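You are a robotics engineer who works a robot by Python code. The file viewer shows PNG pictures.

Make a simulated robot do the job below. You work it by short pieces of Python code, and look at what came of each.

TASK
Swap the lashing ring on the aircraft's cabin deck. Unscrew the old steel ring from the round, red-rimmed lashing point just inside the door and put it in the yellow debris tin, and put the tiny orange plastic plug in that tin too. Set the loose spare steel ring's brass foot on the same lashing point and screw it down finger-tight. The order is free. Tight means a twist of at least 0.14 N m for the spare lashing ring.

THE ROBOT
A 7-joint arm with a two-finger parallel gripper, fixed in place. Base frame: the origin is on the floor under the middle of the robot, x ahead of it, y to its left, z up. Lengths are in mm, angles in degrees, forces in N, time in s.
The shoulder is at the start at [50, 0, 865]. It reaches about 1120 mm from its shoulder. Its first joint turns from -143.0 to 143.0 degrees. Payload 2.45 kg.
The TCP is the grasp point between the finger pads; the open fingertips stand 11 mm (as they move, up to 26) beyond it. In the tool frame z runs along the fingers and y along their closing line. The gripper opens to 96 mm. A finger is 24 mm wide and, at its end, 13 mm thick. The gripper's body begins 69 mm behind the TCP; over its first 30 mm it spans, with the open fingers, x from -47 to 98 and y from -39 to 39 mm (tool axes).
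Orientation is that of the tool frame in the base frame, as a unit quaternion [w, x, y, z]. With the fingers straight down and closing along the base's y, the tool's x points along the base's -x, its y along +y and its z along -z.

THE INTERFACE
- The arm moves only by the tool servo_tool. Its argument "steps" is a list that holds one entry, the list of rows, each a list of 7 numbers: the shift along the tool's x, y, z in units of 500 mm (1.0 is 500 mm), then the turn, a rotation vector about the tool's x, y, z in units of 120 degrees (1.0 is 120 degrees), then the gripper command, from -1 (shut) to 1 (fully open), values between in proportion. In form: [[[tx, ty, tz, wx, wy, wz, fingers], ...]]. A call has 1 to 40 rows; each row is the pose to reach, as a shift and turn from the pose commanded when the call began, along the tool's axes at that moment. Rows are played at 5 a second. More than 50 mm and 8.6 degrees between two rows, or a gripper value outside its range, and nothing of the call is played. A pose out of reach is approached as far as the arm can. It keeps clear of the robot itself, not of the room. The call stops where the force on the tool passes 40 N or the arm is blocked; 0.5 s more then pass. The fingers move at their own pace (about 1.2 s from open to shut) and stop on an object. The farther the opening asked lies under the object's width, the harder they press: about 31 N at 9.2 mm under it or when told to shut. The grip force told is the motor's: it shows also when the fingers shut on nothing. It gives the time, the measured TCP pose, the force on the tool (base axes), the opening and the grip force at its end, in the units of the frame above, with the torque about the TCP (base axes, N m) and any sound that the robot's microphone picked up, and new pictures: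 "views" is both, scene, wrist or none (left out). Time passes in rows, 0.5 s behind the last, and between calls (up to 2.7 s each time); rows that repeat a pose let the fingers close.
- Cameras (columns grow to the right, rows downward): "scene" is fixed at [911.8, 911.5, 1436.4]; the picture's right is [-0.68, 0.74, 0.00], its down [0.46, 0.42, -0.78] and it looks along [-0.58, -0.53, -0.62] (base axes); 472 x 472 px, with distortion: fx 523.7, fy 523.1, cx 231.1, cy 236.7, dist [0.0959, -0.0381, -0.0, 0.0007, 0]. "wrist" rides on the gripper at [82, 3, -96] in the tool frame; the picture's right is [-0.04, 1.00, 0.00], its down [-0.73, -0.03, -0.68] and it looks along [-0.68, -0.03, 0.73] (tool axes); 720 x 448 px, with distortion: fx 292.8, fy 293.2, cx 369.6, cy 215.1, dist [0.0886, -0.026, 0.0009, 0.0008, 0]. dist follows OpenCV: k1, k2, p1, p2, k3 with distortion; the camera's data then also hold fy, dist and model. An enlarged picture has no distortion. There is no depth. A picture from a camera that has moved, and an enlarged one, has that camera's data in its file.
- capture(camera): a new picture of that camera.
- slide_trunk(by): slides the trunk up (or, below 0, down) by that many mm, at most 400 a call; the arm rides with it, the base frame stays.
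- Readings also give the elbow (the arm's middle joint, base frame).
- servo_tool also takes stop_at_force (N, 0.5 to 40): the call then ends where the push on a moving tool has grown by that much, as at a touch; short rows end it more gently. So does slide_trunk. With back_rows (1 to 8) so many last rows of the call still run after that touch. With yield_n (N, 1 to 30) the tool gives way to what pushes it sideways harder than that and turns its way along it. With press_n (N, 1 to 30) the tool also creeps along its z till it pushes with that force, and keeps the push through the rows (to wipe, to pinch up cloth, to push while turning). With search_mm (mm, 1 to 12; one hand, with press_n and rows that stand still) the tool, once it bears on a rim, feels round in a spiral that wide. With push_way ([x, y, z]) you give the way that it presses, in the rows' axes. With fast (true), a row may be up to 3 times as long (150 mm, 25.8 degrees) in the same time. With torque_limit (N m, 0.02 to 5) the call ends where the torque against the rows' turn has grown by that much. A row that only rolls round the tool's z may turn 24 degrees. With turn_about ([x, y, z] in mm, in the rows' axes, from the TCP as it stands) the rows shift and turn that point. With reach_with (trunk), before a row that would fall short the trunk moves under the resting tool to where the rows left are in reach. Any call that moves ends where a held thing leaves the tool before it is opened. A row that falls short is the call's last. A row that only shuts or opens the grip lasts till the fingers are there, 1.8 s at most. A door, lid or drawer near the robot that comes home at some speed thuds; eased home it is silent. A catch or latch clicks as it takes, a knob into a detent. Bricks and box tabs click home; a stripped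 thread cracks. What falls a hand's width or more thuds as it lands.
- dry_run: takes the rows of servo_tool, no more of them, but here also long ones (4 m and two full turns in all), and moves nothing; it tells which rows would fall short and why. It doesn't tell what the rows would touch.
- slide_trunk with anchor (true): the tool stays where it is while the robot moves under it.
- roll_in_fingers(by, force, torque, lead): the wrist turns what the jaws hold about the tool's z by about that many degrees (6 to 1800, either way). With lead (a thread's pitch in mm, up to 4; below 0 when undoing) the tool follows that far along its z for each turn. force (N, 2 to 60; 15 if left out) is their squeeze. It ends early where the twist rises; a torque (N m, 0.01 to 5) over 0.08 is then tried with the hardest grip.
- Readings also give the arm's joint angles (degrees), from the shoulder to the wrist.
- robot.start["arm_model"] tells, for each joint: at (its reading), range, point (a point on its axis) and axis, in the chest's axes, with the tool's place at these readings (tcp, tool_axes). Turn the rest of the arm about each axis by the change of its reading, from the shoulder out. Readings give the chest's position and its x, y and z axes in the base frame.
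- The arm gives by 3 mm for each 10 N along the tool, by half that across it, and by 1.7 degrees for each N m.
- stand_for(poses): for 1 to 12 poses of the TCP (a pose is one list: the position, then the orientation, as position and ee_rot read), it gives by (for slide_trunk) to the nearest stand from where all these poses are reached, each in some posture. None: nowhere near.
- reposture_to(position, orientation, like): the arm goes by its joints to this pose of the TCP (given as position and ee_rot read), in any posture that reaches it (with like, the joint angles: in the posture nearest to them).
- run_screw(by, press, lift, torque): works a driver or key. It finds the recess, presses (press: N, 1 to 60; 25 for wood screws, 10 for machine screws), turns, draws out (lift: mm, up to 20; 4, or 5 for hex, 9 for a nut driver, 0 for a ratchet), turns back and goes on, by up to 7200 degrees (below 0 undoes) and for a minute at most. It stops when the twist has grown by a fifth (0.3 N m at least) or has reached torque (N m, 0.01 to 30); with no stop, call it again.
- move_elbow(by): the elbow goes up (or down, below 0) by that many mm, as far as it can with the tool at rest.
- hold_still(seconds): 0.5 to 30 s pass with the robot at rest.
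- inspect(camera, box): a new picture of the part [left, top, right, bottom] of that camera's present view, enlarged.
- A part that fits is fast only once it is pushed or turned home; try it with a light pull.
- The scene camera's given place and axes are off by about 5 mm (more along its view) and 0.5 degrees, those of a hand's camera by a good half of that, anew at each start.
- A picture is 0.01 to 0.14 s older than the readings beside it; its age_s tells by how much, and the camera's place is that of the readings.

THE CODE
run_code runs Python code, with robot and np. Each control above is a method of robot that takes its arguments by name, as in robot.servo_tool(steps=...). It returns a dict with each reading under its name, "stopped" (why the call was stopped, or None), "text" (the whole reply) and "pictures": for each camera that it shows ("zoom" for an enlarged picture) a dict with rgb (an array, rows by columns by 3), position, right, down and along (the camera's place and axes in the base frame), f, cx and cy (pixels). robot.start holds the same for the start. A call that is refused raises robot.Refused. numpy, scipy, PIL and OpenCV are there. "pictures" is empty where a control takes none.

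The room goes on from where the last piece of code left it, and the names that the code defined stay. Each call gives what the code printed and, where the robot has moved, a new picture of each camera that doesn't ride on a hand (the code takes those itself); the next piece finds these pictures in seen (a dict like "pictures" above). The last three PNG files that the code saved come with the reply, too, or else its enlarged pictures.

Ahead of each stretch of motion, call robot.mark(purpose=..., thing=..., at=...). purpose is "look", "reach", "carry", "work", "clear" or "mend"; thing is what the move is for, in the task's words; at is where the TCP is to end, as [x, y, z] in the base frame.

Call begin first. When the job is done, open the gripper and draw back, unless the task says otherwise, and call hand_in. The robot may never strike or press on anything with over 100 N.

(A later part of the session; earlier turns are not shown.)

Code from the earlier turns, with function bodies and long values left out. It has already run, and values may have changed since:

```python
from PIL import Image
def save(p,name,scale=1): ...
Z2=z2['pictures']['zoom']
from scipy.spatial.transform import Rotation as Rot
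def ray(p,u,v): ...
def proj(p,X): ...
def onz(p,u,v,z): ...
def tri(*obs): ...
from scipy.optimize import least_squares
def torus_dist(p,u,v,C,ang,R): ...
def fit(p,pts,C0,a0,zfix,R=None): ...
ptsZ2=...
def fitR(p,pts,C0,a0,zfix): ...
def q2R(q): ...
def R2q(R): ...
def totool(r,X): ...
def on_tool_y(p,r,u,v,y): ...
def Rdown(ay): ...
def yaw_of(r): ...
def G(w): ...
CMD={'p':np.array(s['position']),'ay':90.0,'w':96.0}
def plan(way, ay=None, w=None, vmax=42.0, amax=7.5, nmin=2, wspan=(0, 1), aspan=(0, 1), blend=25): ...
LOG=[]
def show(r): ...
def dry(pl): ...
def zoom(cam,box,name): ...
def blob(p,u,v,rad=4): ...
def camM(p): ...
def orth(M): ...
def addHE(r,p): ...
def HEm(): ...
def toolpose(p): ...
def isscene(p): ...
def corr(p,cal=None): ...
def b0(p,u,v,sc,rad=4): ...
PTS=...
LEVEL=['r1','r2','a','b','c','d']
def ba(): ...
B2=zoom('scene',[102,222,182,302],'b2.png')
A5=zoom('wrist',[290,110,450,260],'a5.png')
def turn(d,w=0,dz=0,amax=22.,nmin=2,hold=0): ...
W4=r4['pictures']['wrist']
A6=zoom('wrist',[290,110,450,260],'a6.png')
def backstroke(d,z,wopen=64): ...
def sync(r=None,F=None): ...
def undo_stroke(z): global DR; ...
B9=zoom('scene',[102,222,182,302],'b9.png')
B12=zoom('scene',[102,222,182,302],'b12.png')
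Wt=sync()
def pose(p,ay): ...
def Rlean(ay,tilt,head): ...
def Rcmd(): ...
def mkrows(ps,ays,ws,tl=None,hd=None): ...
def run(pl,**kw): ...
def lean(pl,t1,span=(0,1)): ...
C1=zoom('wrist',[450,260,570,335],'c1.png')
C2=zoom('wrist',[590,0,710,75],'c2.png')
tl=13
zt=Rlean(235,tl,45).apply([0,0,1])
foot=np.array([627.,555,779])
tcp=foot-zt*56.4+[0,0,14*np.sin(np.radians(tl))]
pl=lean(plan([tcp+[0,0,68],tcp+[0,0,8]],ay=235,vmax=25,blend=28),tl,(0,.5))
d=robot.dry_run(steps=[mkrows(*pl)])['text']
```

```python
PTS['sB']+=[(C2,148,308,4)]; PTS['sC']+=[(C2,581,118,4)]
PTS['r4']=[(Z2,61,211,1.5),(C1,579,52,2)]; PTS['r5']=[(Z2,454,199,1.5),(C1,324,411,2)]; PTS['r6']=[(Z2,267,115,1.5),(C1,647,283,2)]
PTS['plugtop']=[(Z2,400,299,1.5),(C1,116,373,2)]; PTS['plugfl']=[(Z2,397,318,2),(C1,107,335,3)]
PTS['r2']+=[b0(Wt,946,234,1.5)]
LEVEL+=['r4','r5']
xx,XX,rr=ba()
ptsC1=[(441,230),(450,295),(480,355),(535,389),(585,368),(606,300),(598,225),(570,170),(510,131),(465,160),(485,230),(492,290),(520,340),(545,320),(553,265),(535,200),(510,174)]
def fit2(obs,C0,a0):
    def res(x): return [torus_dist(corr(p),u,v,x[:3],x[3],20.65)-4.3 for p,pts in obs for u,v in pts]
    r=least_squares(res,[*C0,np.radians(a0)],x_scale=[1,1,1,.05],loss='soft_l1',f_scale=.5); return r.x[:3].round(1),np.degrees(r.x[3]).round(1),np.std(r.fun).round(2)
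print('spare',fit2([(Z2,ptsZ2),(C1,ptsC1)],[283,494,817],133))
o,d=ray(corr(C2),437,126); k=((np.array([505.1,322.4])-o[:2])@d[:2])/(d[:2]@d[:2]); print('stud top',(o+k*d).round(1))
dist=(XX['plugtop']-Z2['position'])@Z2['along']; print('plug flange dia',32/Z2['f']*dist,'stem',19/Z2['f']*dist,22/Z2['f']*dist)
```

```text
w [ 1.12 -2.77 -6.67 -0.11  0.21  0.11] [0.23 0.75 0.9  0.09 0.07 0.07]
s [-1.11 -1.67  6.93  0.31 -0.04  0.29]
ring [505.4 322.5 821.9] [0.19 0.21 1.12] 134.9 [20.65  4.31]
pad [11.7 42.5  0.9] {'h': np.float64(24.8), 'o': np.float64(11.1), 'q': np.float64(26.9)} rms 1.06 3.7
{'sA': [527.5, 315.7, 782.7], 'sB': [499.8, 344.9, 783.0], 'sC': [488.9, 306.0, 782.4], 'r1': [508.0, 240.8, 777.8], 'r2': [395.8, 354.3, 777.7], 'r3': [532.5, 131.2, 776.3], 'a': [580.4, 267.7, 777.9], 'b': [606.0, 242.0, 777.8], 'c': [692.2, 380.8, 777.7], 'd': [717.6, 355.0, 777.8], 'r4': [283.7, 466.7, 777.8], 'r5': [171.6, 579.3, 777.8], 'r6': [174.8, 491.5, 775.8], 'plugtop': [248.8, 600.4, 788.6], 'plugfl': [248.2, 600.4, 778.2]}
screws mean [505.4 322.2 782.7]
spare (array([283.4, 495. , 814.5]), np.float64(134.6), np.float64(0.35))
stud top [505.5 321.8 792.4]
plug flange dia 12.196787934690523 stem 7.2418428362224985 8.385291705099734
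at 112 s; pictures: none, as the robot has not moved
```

```python
CMD['p']=np.array([616.8,546.3,838.6]); p0=CMD['p'].copy()
robot.mark(purpose='clear',thing='old steel ring',at=[619,549,900])
hov=np.array([248.5,600.4,838])
pl=lean(plan([p0+[3,3,72],[280,596,905],hov],ay=228,w=28,vmax=44,blend=45,wspan=(.4,.8),aspan=(.2,1)),0,(.3,.85))
ps,ays,ws,tl=pl
ws=np.where(np.arange(len(ws))<len(ws)*.5,34,28).astype(float)
# leave the tin first, then travel
k=int(np.argmax(ps[:,2]>895))
pl=(np.vstack([p0,ps]),np.r_[CMD['ay'],ays],np.r_[34,ws],np.r_[CMD['tilt'],tl])
print(pl[0].round().tolist(),pl[3].round(1))
d=robot.dry_run(steps=[mkrows(*pl)])['text']; print(d)
```

```text
[[617.0, 546.0, 839.0], [617.0, 546.0, 843.0], [618.0, 547.0, 856.0], [618.0, 548.0, 877.0], [606.0, 551.0, 903.0], [568.0, 556.0, 910.0], [527.0, 562.0, 909.0], [486.0, 568.0, 908.0], [445.0, 573.0, 908.0], [404.0, 579.0, 907.0], [363.0, 585.0, 906.0], [321.0, 590.0, 906.0], [285.0, 595.0, 895.0], [265.0, 598.0, 873.0], [256.0, 599.0, 854.0], [250.0, 600.0, 842.0], [248.0, 600.0, 838.0]] [13.  13.  13.  13.  13.  13.  12.3 11.   9.1  6.9  4.7  2.7  1.1  0.2
  0.   0.   0. ]
every row is in reach
at 112 s; pictures: scene
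```

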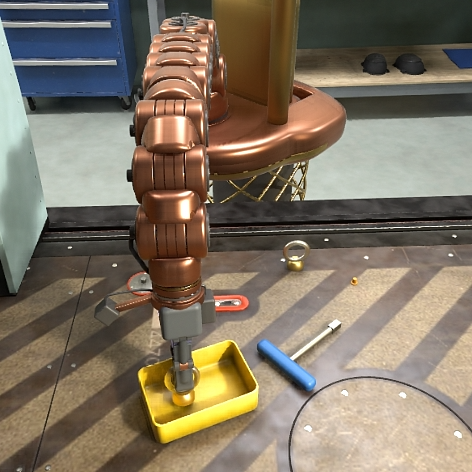

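```python
pa=tuple(np.asarray(x)[:5] for x in pl)
robot.mark(purpose='clear',thing='old steel ring',at=[617,546,839])
r=run(tuple(np.asarray(x)[:1] for x in pl))
robot.mark(purpose='reach',thing='orange plastic plug',at=hov.tolist())
r=run(tuple(np.asarray(x)[1:] for x in pl),views='wrist')
Wp=r['pictures']['wrist']; addHE(r,Wp); print(toolpose(Wp)[0])
D1=zoom('wrist',[300,100,440,210],'d1.png')
D2=zoom('scene',[320,230,400,310],'d2.png')
T2=zoom('scene',[125,320,275,470],'t2.png')
```

```text
t 112.3 pos [616.6, 546.3, 839.2] yaw -124.7 tilt [ 0.158  0.165 -0.974] F [0.1, -0.6, 0.4] T [-0.02, -0.05, -0.02] w 33.7 0.2 J [-41.4, 26.3, -1.6, 2.0, 0.9, 26.5, -100.5] stopped None
    ['mean force: [0.06, -0.17, -0.41]', "joints allow a turn about the tool's z of: [280.0, -70.0]"]
t 116.0 pos [247.2, 598.5, 837.9] yaw -131.7 tilt [ 0.003 -0.003 -1.   ] F [0.7, -0.2, 0.5] T [0.0, 0.0, -0.01] w 28.1 0.0 J [-51.2, 18.0, -15.9, 13.2, 19.1, 23.3, -67.3] stopped None
    ["joints allow a turn about the tool's z of: [240.0, -120.0]"]
[248.7848133  599.13967657 838.28350673]
at 116 s; pictures: scene, d1.png, d2.png, t2.png
```

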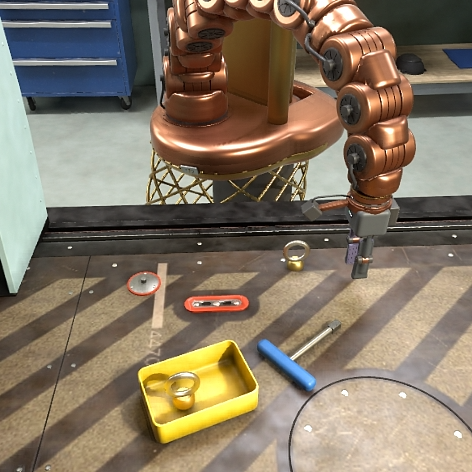

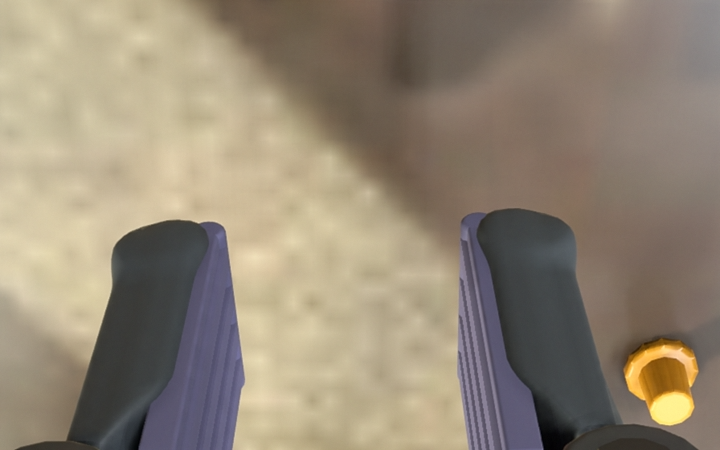

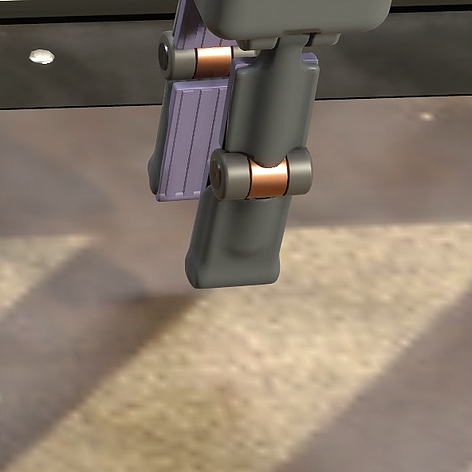

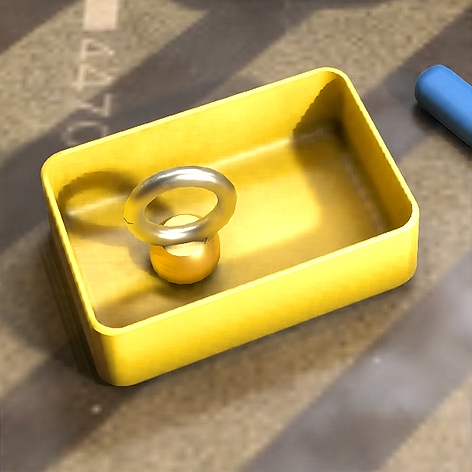

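```python
save(Wp,'wp.png',2)
D3=zoom('wrist',[390,155,470,215],'d3.png')
print(onz(corr(D1),661,370,778.3).round(1),onz(corr(D1),672,408,788.6).round(1))
print(proj(corr(D1),[[248.4,600.4,778.3]]),proj(corr(D2),[[248.4,600.4,778.3],onz(corr(D1),661,370,778.3)]))
print(r['text']); print(LOG[-2]['text'])
D4=zoom('scene',[270,225,370,305],'d4.png')
```

```text
[185.9 587.6 778.3] [186.3 587.5 788.6]
[[342.8756142  175.17406282]] [[201.83550713 310.51174068]
 [272.61578697 192.28224364]]
t: 116.0
position: [247.2, 598.5, 837.9]
ee_rot: [0.001, 0.935, -0.356, 0.002]
ft_force: [0.7, -0.2, 0.5]
ft_torque: [0.0, 0.0, -0.01]
gripper_width: 28.1
gripper_force: 0.0
joint angles: [-51.2, 18.0, -15.9, 13.2, 19.1, 23.3, -67.3]
elbow: [182.3, 409.2, 1205.2]
joints allow a turn about the tool's z of: [240.0, -120.0]
trunk travel left (down, up): [-525.0, 115.0]
chest position: [0.2, -0.3, 950.6]
chest axes: [[1.0, 0.0, 0.0], [0.0, 1.0, -0.0003], [0.0, 0.0003, 1.0]]
t: 112.3
position: [616.6, 546.3, 839.2]
ee_rot: [-0.103, 0.948, -0.298, 0.051]
ft_force: [0.1, -0.6, 0.4]
mean force: [0.06, -0.17, -0.41]
ft_torque: [-0.02, -0.05, -0.02]
gripper_width: 33.7
gripper_force: 0.2
joint angles: [-41.4, 26.3, -1.6, 2.0, 0.9, 26.5, -100.5]
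elbow: [410.5, 343.0, 1119.1]
joints allow a turn about the tool's z of: [280.0, -70.0]
trunk travel left (down, up): [-525.0, 115.0]
chest position: [0.4, 0.2, 949.4]
chest axes: [[1.0, 0.0, 0.0], [0.0, 1.0, -0.0003], [0.0, 0.0003, 1.0]]
at 116 s; pictures: wp.png, d3.png, d4.png
```

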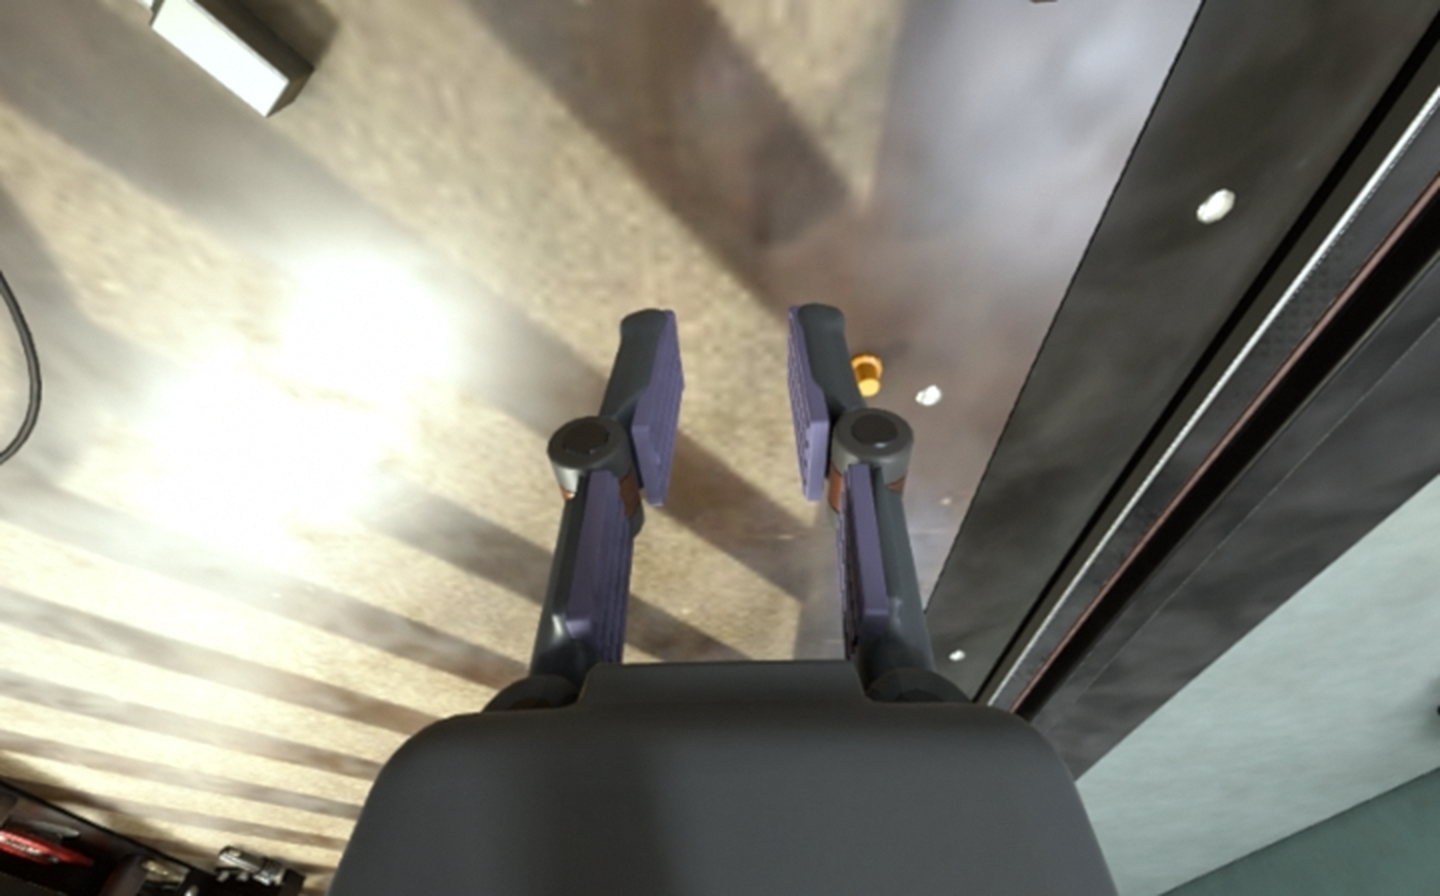

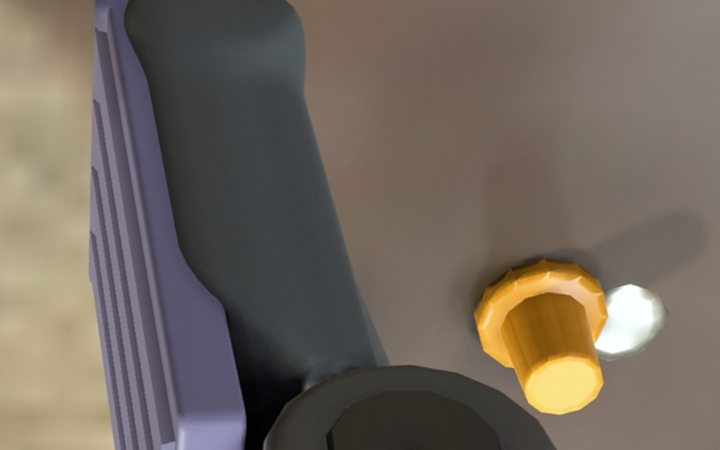

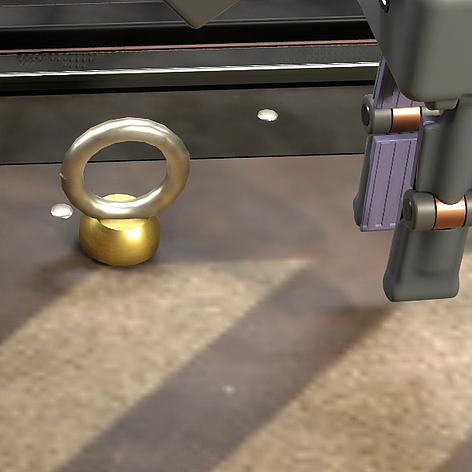

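```python
D5=zoom('wrist',[415,160,495,220],'d5.png')
Wq=robot.capture(camera='wrist')['pictures']['wrist']; save(Wq,'wq.png',2)
D6=zoom('wrist',[415,160,495,220],'d6.png')
print(np.abs(D5['rgb'].astype(float)-D6['rgb']).mean())
print('D3',onz(corr(D3),541,314,778.3).round(1),onz(corr(D3),563,385,788.6).round(1),'rivet',onz(corr(D3),629,321,777.8).round(1))
```

```text
5.565437242798354
D3 [175.8 585.2 778.3] [176.1 585.2 788.6] rivet [168.9 579.9 777.8]
at 116 s; pictures: d5.png, wq.png, d6.png
```

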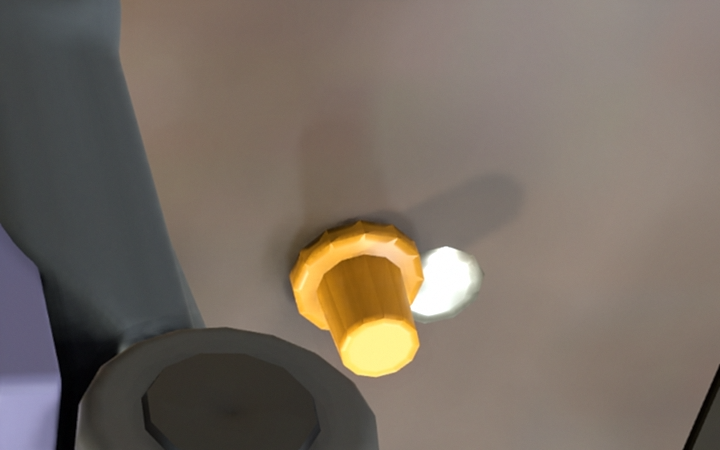

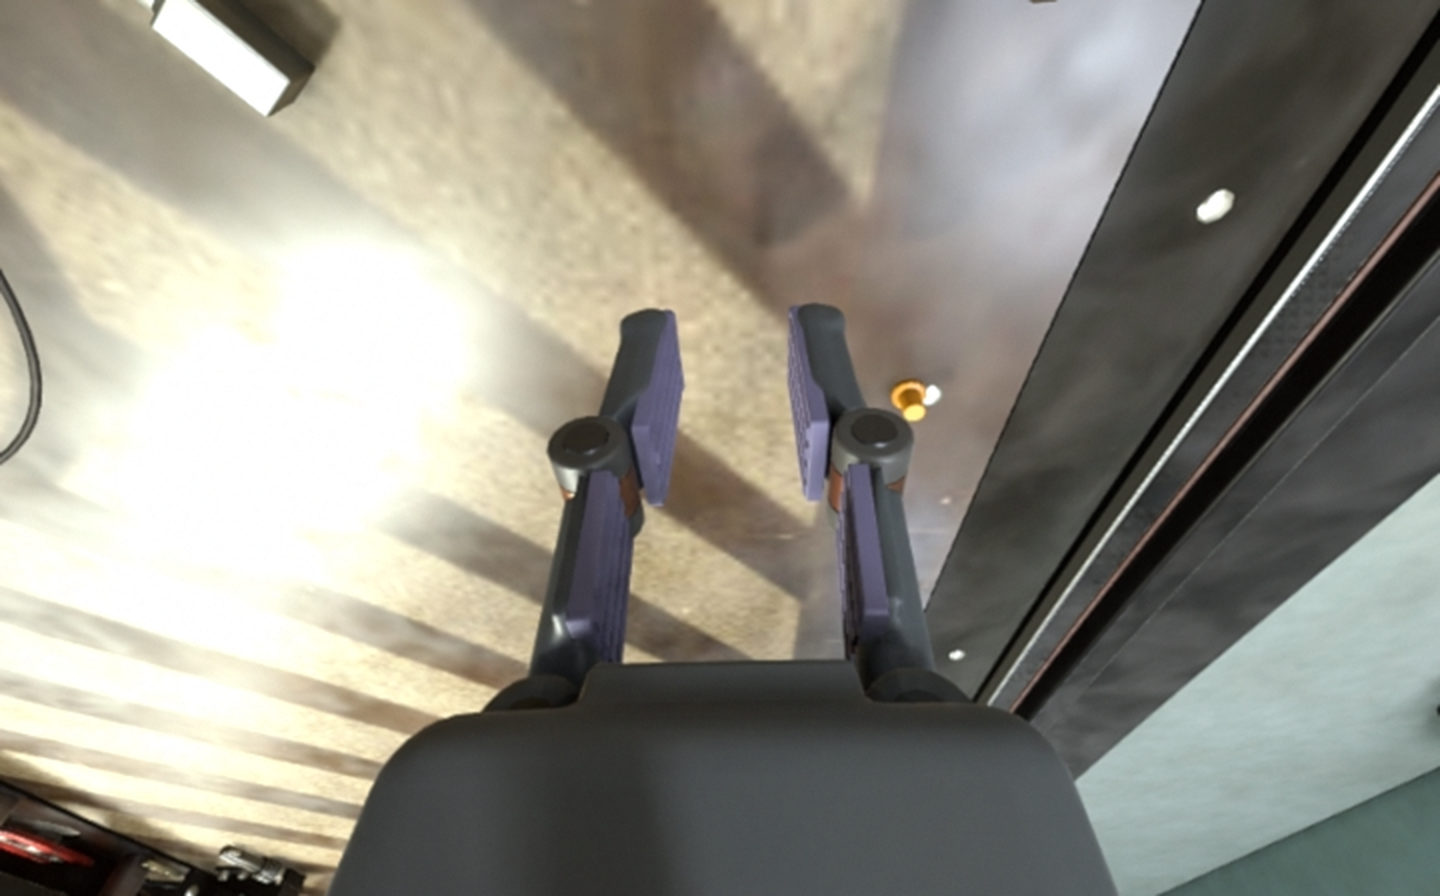

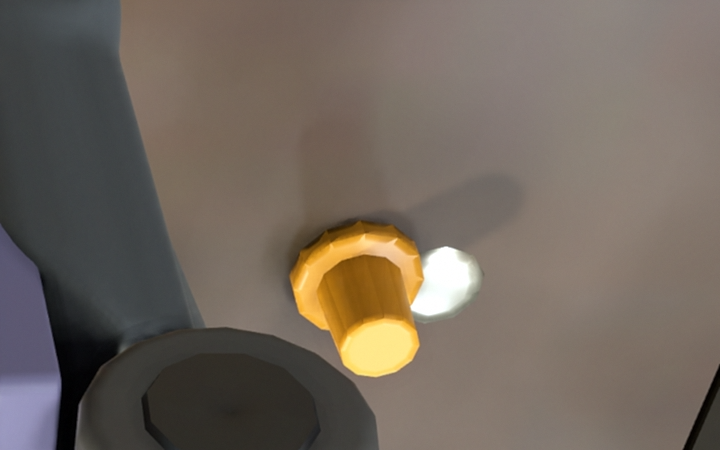

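```python
robot.mark(purpose='reach',thing='orange plastic plug',at=[177,585,825])
pl=plan([[177,585.3,825]],w=26,vmax=22)
d=robot.dry_run(steps=[mkrows(*pl)])['text']; print(d)
if 'every row' in d:
    r=run(pl,views='wrist'); Wp2=r['pictures']['wrist']; addHE(r,Wp2); print(toolpose(Wp2)[0])
    E1=zoom('wrist',[310,110,430,200],'e1.png')
    E2=zoom('scene',[330,205,410,285],'e2.png')
```

```text
every row is in reach
t 117.6 pos [177.2, 583.5, 826.3] yaw -131.7 tilt [ 0.001 -0.003 -1.   ] F [0.1, -0.7, 0.1] T [0.04, -0.02, -0.02] w 27.0 0.1 J [-57.1, 16.1, -17.7, 16.5, 25.7, 20.9, -65.7] stopped None
    ["joints allow a turn about the tool's z of: [230.0, -110.0]"]
[176.20647783 583.02569765 823.75924896]
at 118 s; pictures: scene, e1.png, e2.png
```

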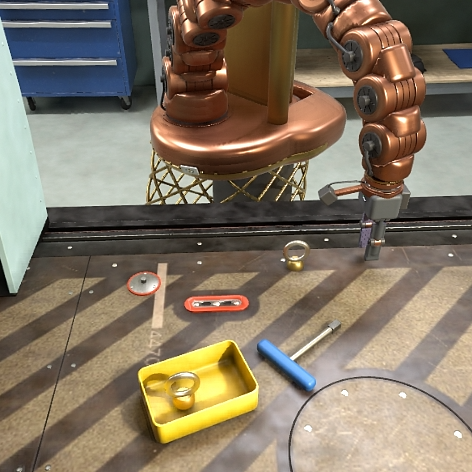

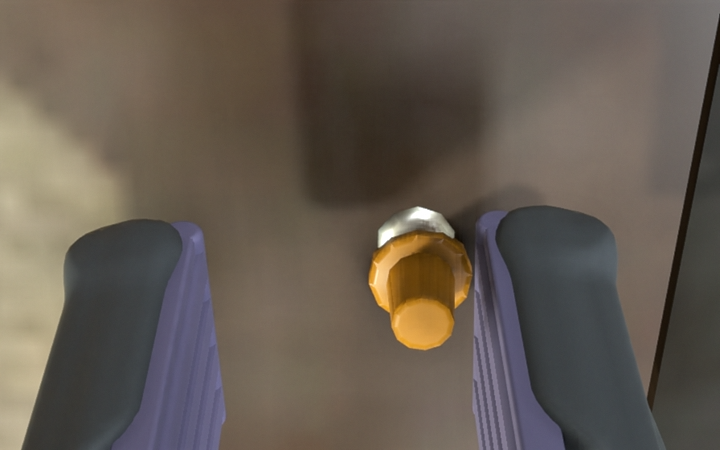

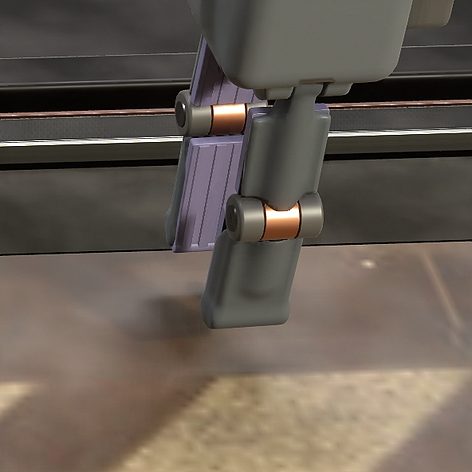

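```python
print('E1',onz(corr(E1),420,277,778.3).round(1),onz(corr(E1),423,323,788.6).round(1),'rivet',onz(corr(E1),416,240,777.5).round(1))
h=robot.hold_still(seconds=1.0); show(h)
E3=zoom('wrist',[310,110,430,200],'e3.png'); addHE(h,E3); print(toolpose(E3)[0])
```

```text
E1 [164.7 581.8 778.3] [165.3 581.3 788.6] rivet [168.3 579.1 777.5]
t 118.6 pos [177.4, 583.5, 826.3] yaw -131.7 tilt [-0.001 -0.002 -1.   ] F [-0.1, 0.4, -1.1] T [-0.01, -0.05, 0.01] w 27.0 0.1 J [-57.1, 16.1, -17.7, 16.5, 25.6, 20.9, -65.7] stopped None
    ['mean force: [-0.28, 0.06, 0.14]']
[176.49610044 583.03776034 823.83863074]
at 119 s; pictures: scene, e3.png
```

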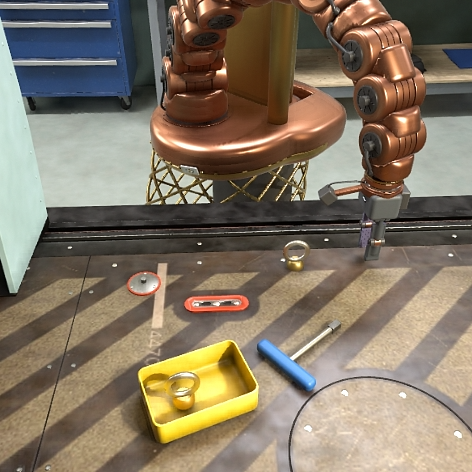

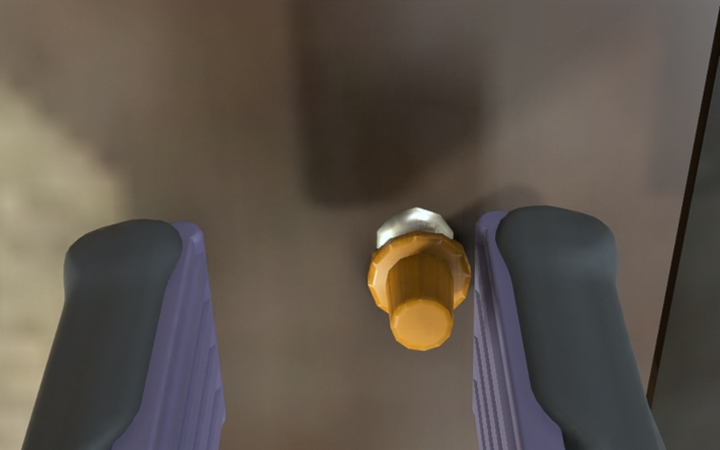

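```python
t,Rt=toolpose(E3); P=(onz(corr(E3),419,278,777.5)+onz(corr(E3),422,324,787.8))/2
dxy=P[:2]-t[:2]; print(P,dxy)
tgt=np.r_[CMD['p'][:2]+dxy,806.0]
robot.mark(purpose='reach',thing='orange plastic plug',at=tgt.round().tolist())
r=run(plan([np.r_[tgt[:2],820],tgt],w=24,vmax=5,blend=6),stop_at_force=4,views='wrist')
E4=zoom('wrist',[310,110,430,200],'e4.png'); addHE(r,E4); print(toolpose(E4)[0])
E5=zoom('scene',[330,205,410,285],'e5.png')
```

```text
[164.78364352 581.98610747 782.65      ] [-11.71245692  -1.05165287]
t 120.8 pos [164.7, 581.5, 805.6] yaw -131.7 tilt [ 0.    -0.004 -1.   ] F [0.1, 0.9, 1.2] T [0.02, 0.01, -0.03] w 24.7 0.3 J [-58.1, 16.4, -18.2, 17.0, 26.5, 20.0, -65.1] stopped None
    ["joints allow a turn about the tool's z of: [230.0, -110.0]"]
[165.49073602 582.29056174 806.49975818]
at 121 s; pictures: scene, e4.png, e5.png
```

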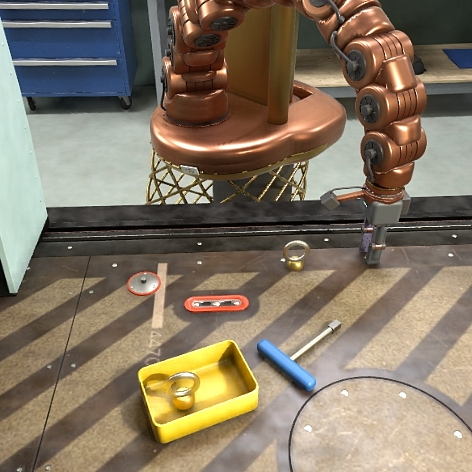

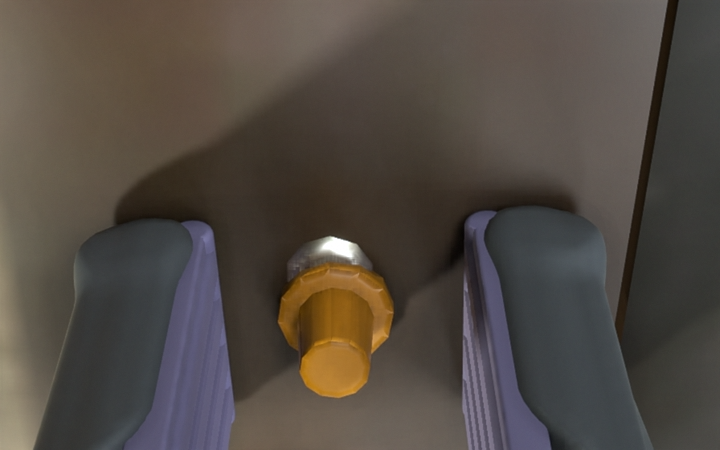

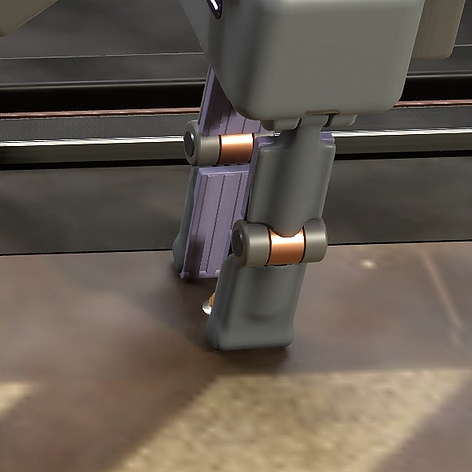

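```python
robot.mark(purpose='reach',thing='orange plastic plug',at=CMD['p'].round().tolist())
p=CMD['p'].copy()
r=run(([p,p],[CMD['ay']]*2,[2.5,2.5]))
E6=zoom('wrist',[310,110,430,200],'e6.png')
tl=13; zt=Rlean(238,tl,45).apply([0,0,1]); tip=np.array([573.,585,784]); tcpP=tip-zt*26; print(tcpP)
pl=lean(plan([p+[0,0,75],tcpP+[0,0,78],tcpP],ay=238,vmax=44,blend=35),tl,(.2,.7))
print(pl[0].round().tolist())
print(robot.dry_run(steps=[mkrows(*pl)])['text'])
```

```text
t 121.9 pos [164.7, 582.9, 807.7] yaw -131.7 tilt [ 0.002 -0.005 -1.   ] F [-0.2, -0.3, 3.2] T [-0.01, -0.02, -0.03] w 8.1 26.1 J [-58.0, 16.4, -18.2, 16.9, 26.4, 20.1, -64.9] stopped None
    ['mean force: [0.28, -0.34, 2.91]', "joints allow a turn about the tool's z of: [230.0, -110.0]"]
[568.86432518 580.86432518 809.33362168]
[[165.0, 584.0, 810.0], [165.0, 584.0, 822.0], [165.0, 584.0, 841.0], [170.0, 584.0, 867.0], [201.0, 584.0, 882.0], [242.0, 584.0, 882.0], [284.0, 583.0, 883.0], [326.0, 583.0, 884.0], [368.0, 583.0, 884.0], [410.0, 582.0, 885.0], [452.0, 582.0, 886.0], [495.0, 581.0, 886.0], [536.0, 581.0, 887.0], [565.0, 581.0, 871.0], [569.0, 581.0, 844.0], [569.0, 581.0, 825.0], [569.0, 581.0, 813.0], [569.0, 581.0, 809.0]]
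every row is in reach
at 122 s; pictures: scene, e6.png
```

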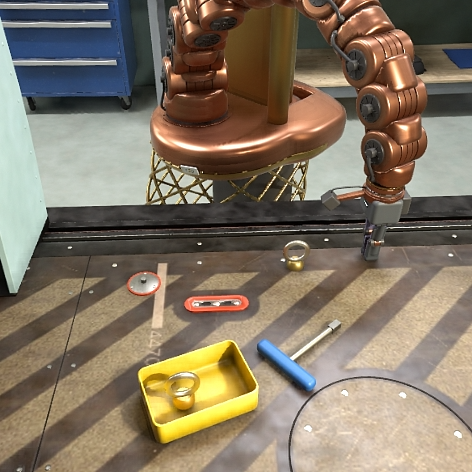

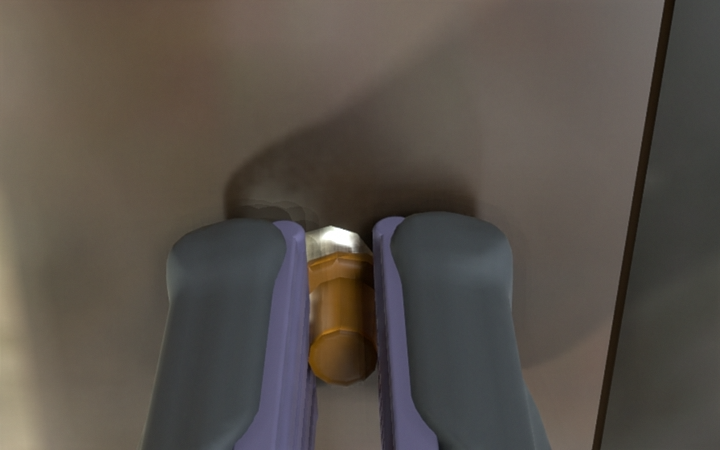

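```python
tcpP[2]=814
robot.mark(purpose='carry',thing='orange plastic plug',at=tcpP.round().tolist())
pl=lean(plan([CMD['p']+[0,0,75],tcpP+[0,0,75],tcpP],ay=238,vmax=42,blend=35),13,(.2,.7))
r=run(pl,views='wrist'); save(r['pictures']['wrist'],'w.png',1.5)
E7=zoom('wrist',[310,110,430,200],'e7.png')
T3=zoom('scene',[125,320,275,470],'t3.png')
```

```text
t 126.0 pos [568.6, 580.5, 813.9] yaw -121.5 tilt [ 0.155  0.158 -0.975] F [0.2, 0.0, -0.5] T [-0.02, -0.01, 0.0] w 8.1 27.0 J [-35.0, 26.5, -9.2, 2.7, 1.5, 25.4, -94.9] stopped None
    ["joints allow a turn about the tool's z of: [280.0, -80.0]"]
at 126 s; pictures: scene, w.png, e7.png, t3.png
```

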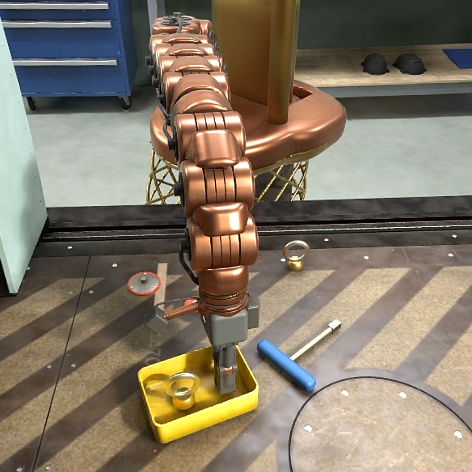

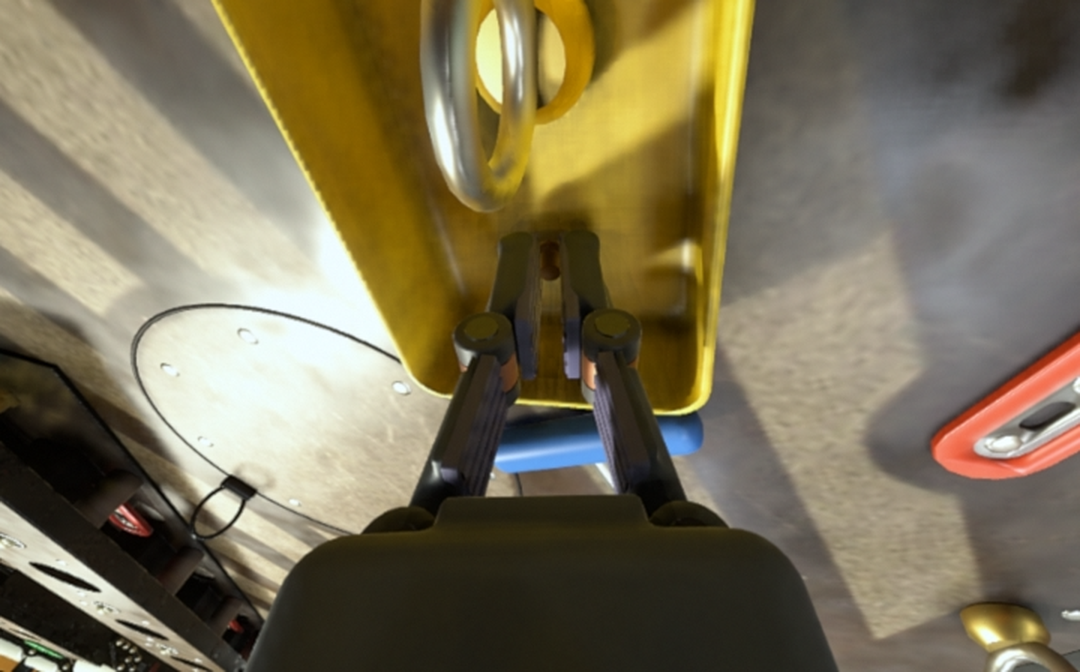

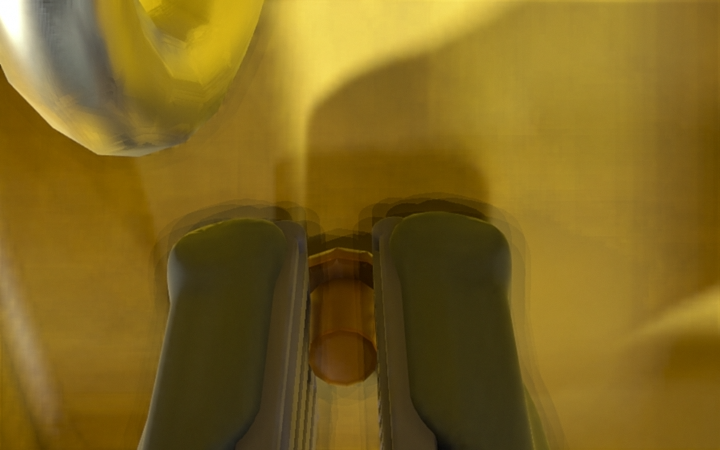

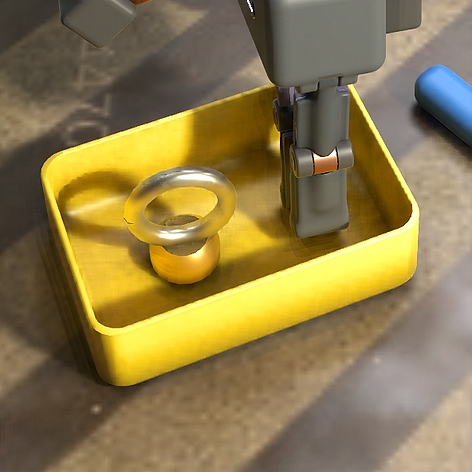

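```python
p0=CMD['p'].copy()
robot.mark(purpose='clear',thing='orange plastic plug',at=p0.round().tolist())
r=run(([p0],[CMD['ay']],[22]))
E8=zoom('wrist',[310,110,430,200],'e8.png')
hov=np.array([283.4,495,884])
pl=lean(plan([p0+[0,0,85],hov+[25,7,18],hov],ay=224.6,w=36,vmax=42,blend=35,wspan=(.4,.8),aspan=(.25,.95)),0,(.3,.85))
d=robot.dry_run(steps=[mkrows(*pl)])['text']; print(d, pl[0].round().tolist())
if 'every row' in d:
    robot.mark(purpose='reach',thing='spare steel ring',at=hov.tolist())
    r=run(pl,views='wrist'); Ws=r['pictures']['wrist']; addHE(r,Ws); print(toolpose(Ws)[0])
    G1=zoom('wrist',[300,60,440,190],'g1.png')
    T4=zoom('scene',[125,320,275,470],'t4.png')
    G2=zoom('scene',[258,200,338,280],'g2.png')
```

```text
t 126.6 pos [567.7, 581.9, 813.9] yaw -121.5 tilt [ 0.155  0.158 -0.975] F [-0.5, -0.2, 0.8] T [-0.03, 0.04, -0.01] w 21.4 0.1 J [-35.0, 26.5, -9.2, 2.8, 1.6, 25.4, -94.9] stopped None
    ['mean force: [-0.13, -0.08, 0.49]', "joints allow a turn about the tool's z of: [280.0, -80.0]"]
every row is in reach [[569.0, 581.0, 819.0], [569.0, 581.0, 835.0], [569.0, 581.0, 861.0], [556.0, 577.0, 894.0], [518.0, 565.0, 900.0], [478.0, 553.0, 900.0], [439.0, 542.0, 900.0], [400.0, 530.0, 901.0], [360.0, 518.0, 901.0], [325.0, 507.0, 901.0], [300.0, 500.0, 896.0], [288.0, 496.0, 887.0], [283.0, 495.0, 884.0]]
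t 130.0 pos [282.8, 493.8, 883.9] yaw -135.2 tilt [ 0.001 -0.003 -1.   ] F [-1.0, 0.6, 0.0] T [-0.01, 0.01, -0.01] w 35.4 0.2 J [-46.1, 11.6, -17.9, 19.9, 32.3, 21.3, -82.0] stopped None
    ["joints allow a turn about the tool's z of: [250.0, -100.0]"]
[282.91546431 492.29142963 883.2020405 ]
at 130 s; pictures: scene, g1.png, t4.png, g2.png
```

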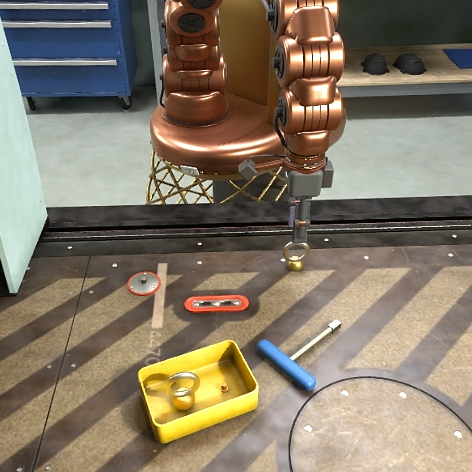

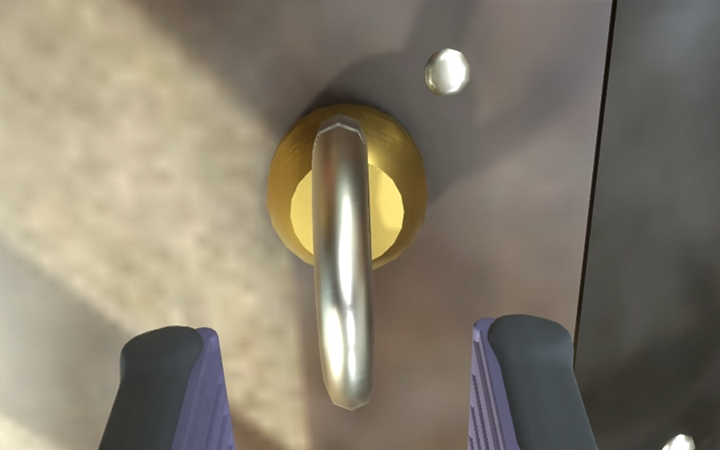

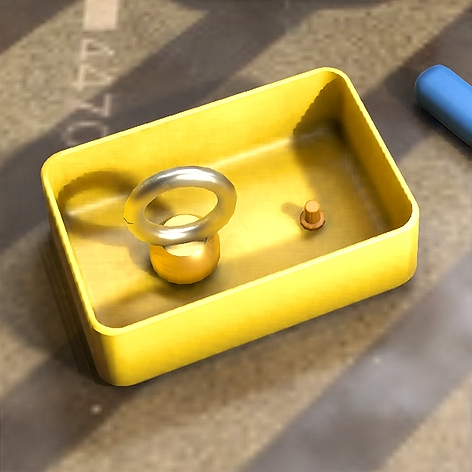

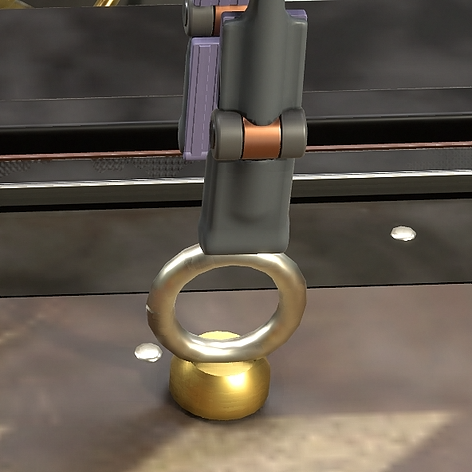

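```python
ptsG1=[(312,165),(314,250),(319,340),(368,165),(371,250),(373,340),(351,411),(340,115)]
ptsG2=[(146,305),(158,270),(190,247),(303,280),(307,305),(295,335),(175,308),(190,280),(228,266),(265,277),(279,300),(262,328),(225,340),(190,331),(165,345)]
print(fit2([(G1,ptsG1),(G2,ptsG2)],[283,494,815],134))
print(fit2([(G1,ptsG1),(C1,ptsC1),(G2,ptsG2)],[283,494,815],134))
print(fit2([(G1,ptsG1)],[283,494,815],134))
t,Rt=toolpose(Ws)
print('foot top',onz(corr(G1),347,211,794.5),'rivet',onz(corr(G1),447,71,777.8))
print('finger in G2',proj(corr(G2),[t+Rt@np.array([0,-(17.7+11),25])]),CMD)
```

```text
(array([282.1, 494.2, 813.2]), np.float64(132.8), np.float64(0.43))
(array([282.3, 494.8, 813.8]), np.float64(133.5), np.float64(0.59))
(array([282.2, 493.5, 816.5]), np.float64(134.9), np.float64(0.07))
foot top [282.29716097 493.32770124 794.5       ] rivet [281.83347169 465.63763068 777.8       ]
finger in G2 [[244.72112547 247.2702077 ]] {'p': array([283.4, 495. , 884. ]), 'ay': 224.6, 'w': 36.0, 'tilt': 0.0, 'head': 45.0}
at 130 s; pictures: none, as the robot has not moved
```

```python
robot.mark(purpose='reach',thing='spare steel ring',at=[282.7,495.4,831])
r=run(plan([[282.7,495.4,831]],ay=224.5,w=26,vmax=16),views='wrist'); Ws2=r['pictures']['wrist']; addHE(r,Ws2); print(toolpose(Ws2)[0])
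G3=zoom('wrist',[290,110,450,260],'g3.png')
G4=zoom('scene',[258,200,338,280],'g4.png')
```

```text
t 131.4 pos [282.9, 494.8, 831.3] yaw -135.3 tilt [ 0.004  0.    -1.   ] F [0.3, -0.2, 0.1] T [0.02, 0.02, -0.04] w 25.5 0.0 J [-47.5, 13.1, -17.9, 21.0, 32.9, 18.6, -82.7] stopped None
    ["joints allow a turn about the tool's z of: [250.0, -100.0]"]
[283.57550136 493.75013063 831.64172253]
at 131 s; pictures: scene, g3.png, g4.png
```

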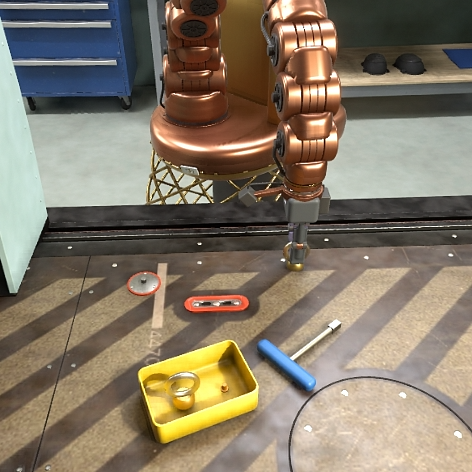

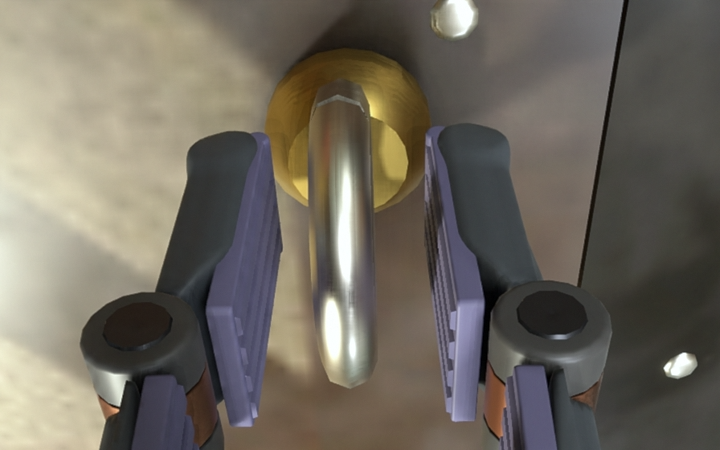

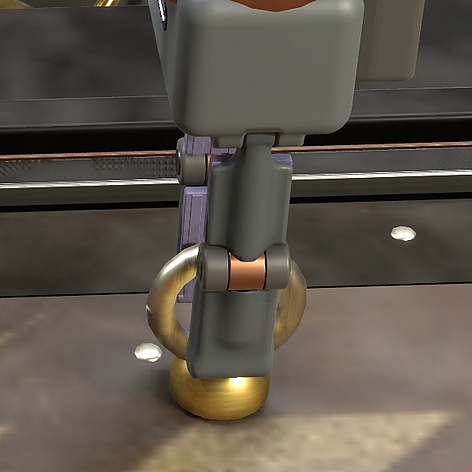

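```python
ptsG3=[(309,140),(310,230),(315,320),(370,140),(375,230),(377,320),(350,387),(338,80)]
ptsA5=[(315,120),(315,220),(322,320),(375,120),(378,220),(380,320),(352,374),(343,66)]
def ring_in_tool(p,pts):
    t,Rt=toolpose(p); c,a,e=fit2([(p,pts)],t+Rt@[0,0,16],134.5); return (Rt.T@(c-t)).round(1),a,e
print(ring_in_tool(G3,ptsG3),ring_in_tool(A5,ptsA5))
t,Rt=toolpose(Ws2)
c,a,e=fit2([(G3,ptsG3),(G2,ptsG2)],[283,494,815],134); print(c,a,Rt.T@(c-t))
print('finger in G4',proj(corr(G4),[t+Rt@np.array([0,-(12.75+11),25.5])]),'seen (231,377)')
print('foot top',Rt.T@(onz(corr(G3),348,163,795)-t))
```

```text
(array([-2.2, -0.4, 16.9]), np.float64(135.4), np.float64(0.08)) (array([-0.4,  0.3, 18. ]), np.float64(134.8), np.float64(0.08))
[283.4 495.1 814.5] 132.5 [-1.13943629 -0.79589367 17.13942349]
finger in G4 [[231.82956135 371.90129122]] seen (231,377)
foot top [-0.9256193  -0.27846362 36.63939062]
at 131 s; pictures: none, as the robot has not moved
```

```python
p=CMD['p']+[-0.6,1.1,0]
robot.mark(purpose='reach',thing='spare steel ring',at=p.round().tolist())
r=run(([p,p],[224.8]*2,[20,0]))
G5=zoom('wrist',[290,110,450,260],'g5.png')
hov=np.array([505.5,322.3,856])
pl=plan([p+[0,0,42],hov+[0,0,18],hov],ay=225.2,vmax=36,blend=30)
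d=robot.dry_run(steps=[mkrows(*pl)])['text']; print(d)
if 'every row' in d and 7<r['gripper_width']<10:
    robot.mark(purpose='carry',thing='spare steel ring',at=hov.tolist())
    r=run(pl,views='wrist'); Wh=r['pictures']['wrist']; addHE(r,Wh); print(toolpose(Wh)[0])
    H1=zoom('wrist',[290,70,450,220],'h1.png')
    H2=zoom('scene',[102,222,182,302],'h2.png')
```

```text
t 132.2 pos [282.9, 495.0, 831.2] yaw -134.8 tilt [ 0.004  0.    -1.   ] F [1.4, -0.1, -0.5] T [0.01, -0.02, 0.03] w 8.0 29.3 J [-47.6, 13.1, -17.9, 20.9, 32.9, 18.6, -82.9] stopped None
    ["joints allow a turn about the tool's z of: [250.0, -100.0]"]
every row is in reach
t 135.5 pos [506.7, 321.5, 856.1] yaw -134.7 tilt [ 0.  0. -1.] F [-0.2, -0.3, -2.4] T [0.03, 0.01, 0.0] w 8.0 31.5 J [-26.8, 13.6, -8.2, 20.5, 14.8, 19.0, -105.8] stopped None
    ["joints allow a turn about the tool's z of: [280.0, -70.0]"]
[505.42995973 321.03657169 855.63615176]
at 135 s; pictures: scene, g5.png, h1.png, h2.png
```

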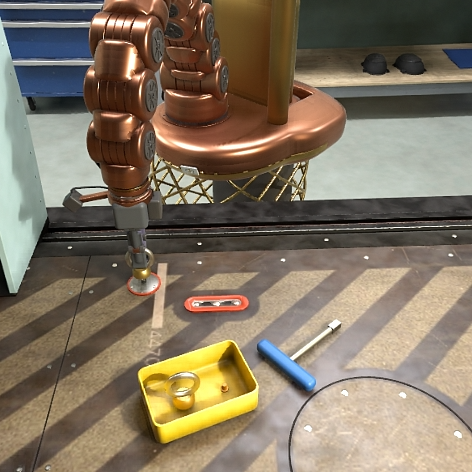

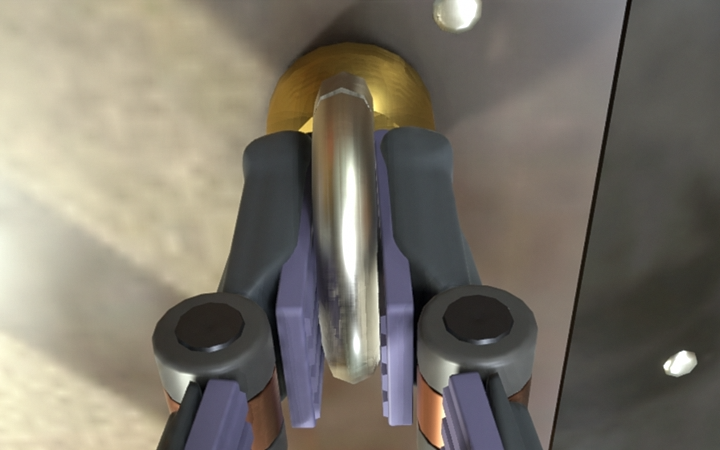

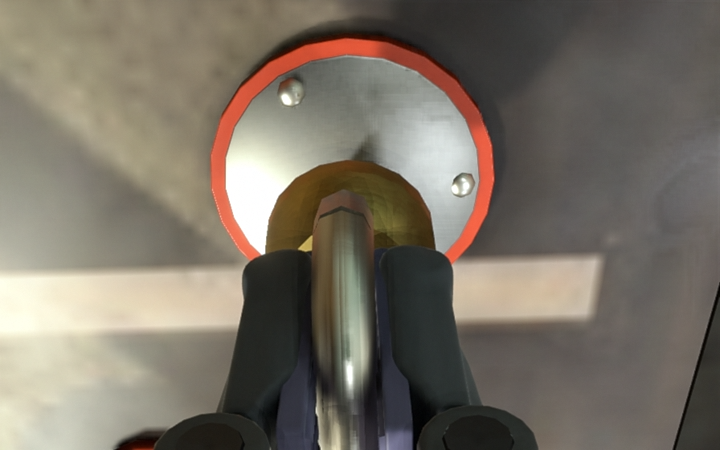

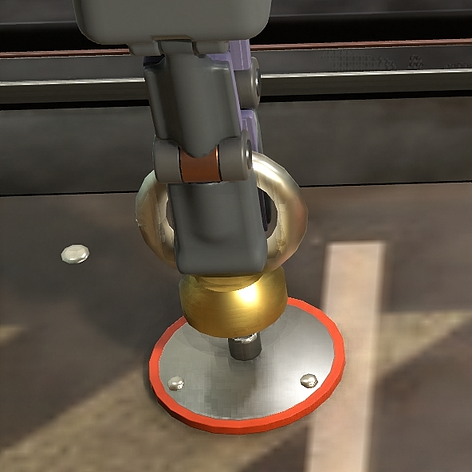

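```python
t,Rt=toolpose(Wh); axis=(XX['sA']+XX['sB']+XX['sC'])/3
off=np.mean([onz(corr(H1),291,91,782.7)-XX['sA'],onz(corr(H1),462,184,782.5)-XX['sC']],0)
print('stud in tool',(Rt.T@(axis+off-t)).round(1),'off',off.round(1))
t6,R6=toolpose(W4)
off6=np.mean([onz(corr(A6),286,5,782.7)-XX['sA'],onz(corr(A6),468,98,782.5)-XX['sC']],0)
print('old: axis in tool',(R6.T@(axis+off6-t6)).round(1))
ptsG5=[(313,130),(313,220),(320,320),(374,130),(377,220),(379,320),(352,383),(341,73)]
print('spare in tool',ring_in_tool(G5,ptsG5))
# scene: true axis line from the stud itself and old foot
for z in (783,792,801,808): print(z,proj(corr(H2),[[*axis[:2],z]]).round(1))
def edges(p,v,lo,hi):
    a=np.asarray(p['rgb']).astype(float)[v-2:v+3].mean(0); y=(a[:,0]+a[:,1])/2-a[:,2]; m=(y>35)&(a[:,1]>.62*a[:,0])
    xs=np.where(m[lo:hi])[0]+lo; return xs.min(),xs.max(),(xs.min()+xs.max())/2
print('old foot',[ (v,edges(B,v,175,310)) for B,v in [(B2,345),(B9,335),(B12,327)]])
print('spare',edges(H2,305,170,300))
Image.fromarray(np.hstack([B12['rgb'][250:400,160:330],H2['rgb'][250:400,160:330]]).astype('uint8')).resize((1360,600),Image.LANCZOS).save('cmp.png')
```

```text
stud in tool [-1.2  0.4 72.9] off [-1.2 -0.5  0.1]
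old: axis in tool [-0.3  0.2 57.4]
spare in tool (array([-0.8,  0.2, 16.4]), np.float64(135.5), np.float64(0.08))
783 [[245.3 355.2]]
792 [[242.1 333.6]]
801 [[238.9 311.7]]
808 [[236.3 294.5]]
old foot [(345, (np.int64(194), np.int64(296), np.float64(245.0))), (335, (np.int64(192), np.int64(295), np.float64(243.5))), (327, (np.int64(180), np.int64(294), np.float64(237.0)))]
spare (np.int64(183), np.int64(290), np.float64(236.5))
at 135 s; pictures: cmp.png
```

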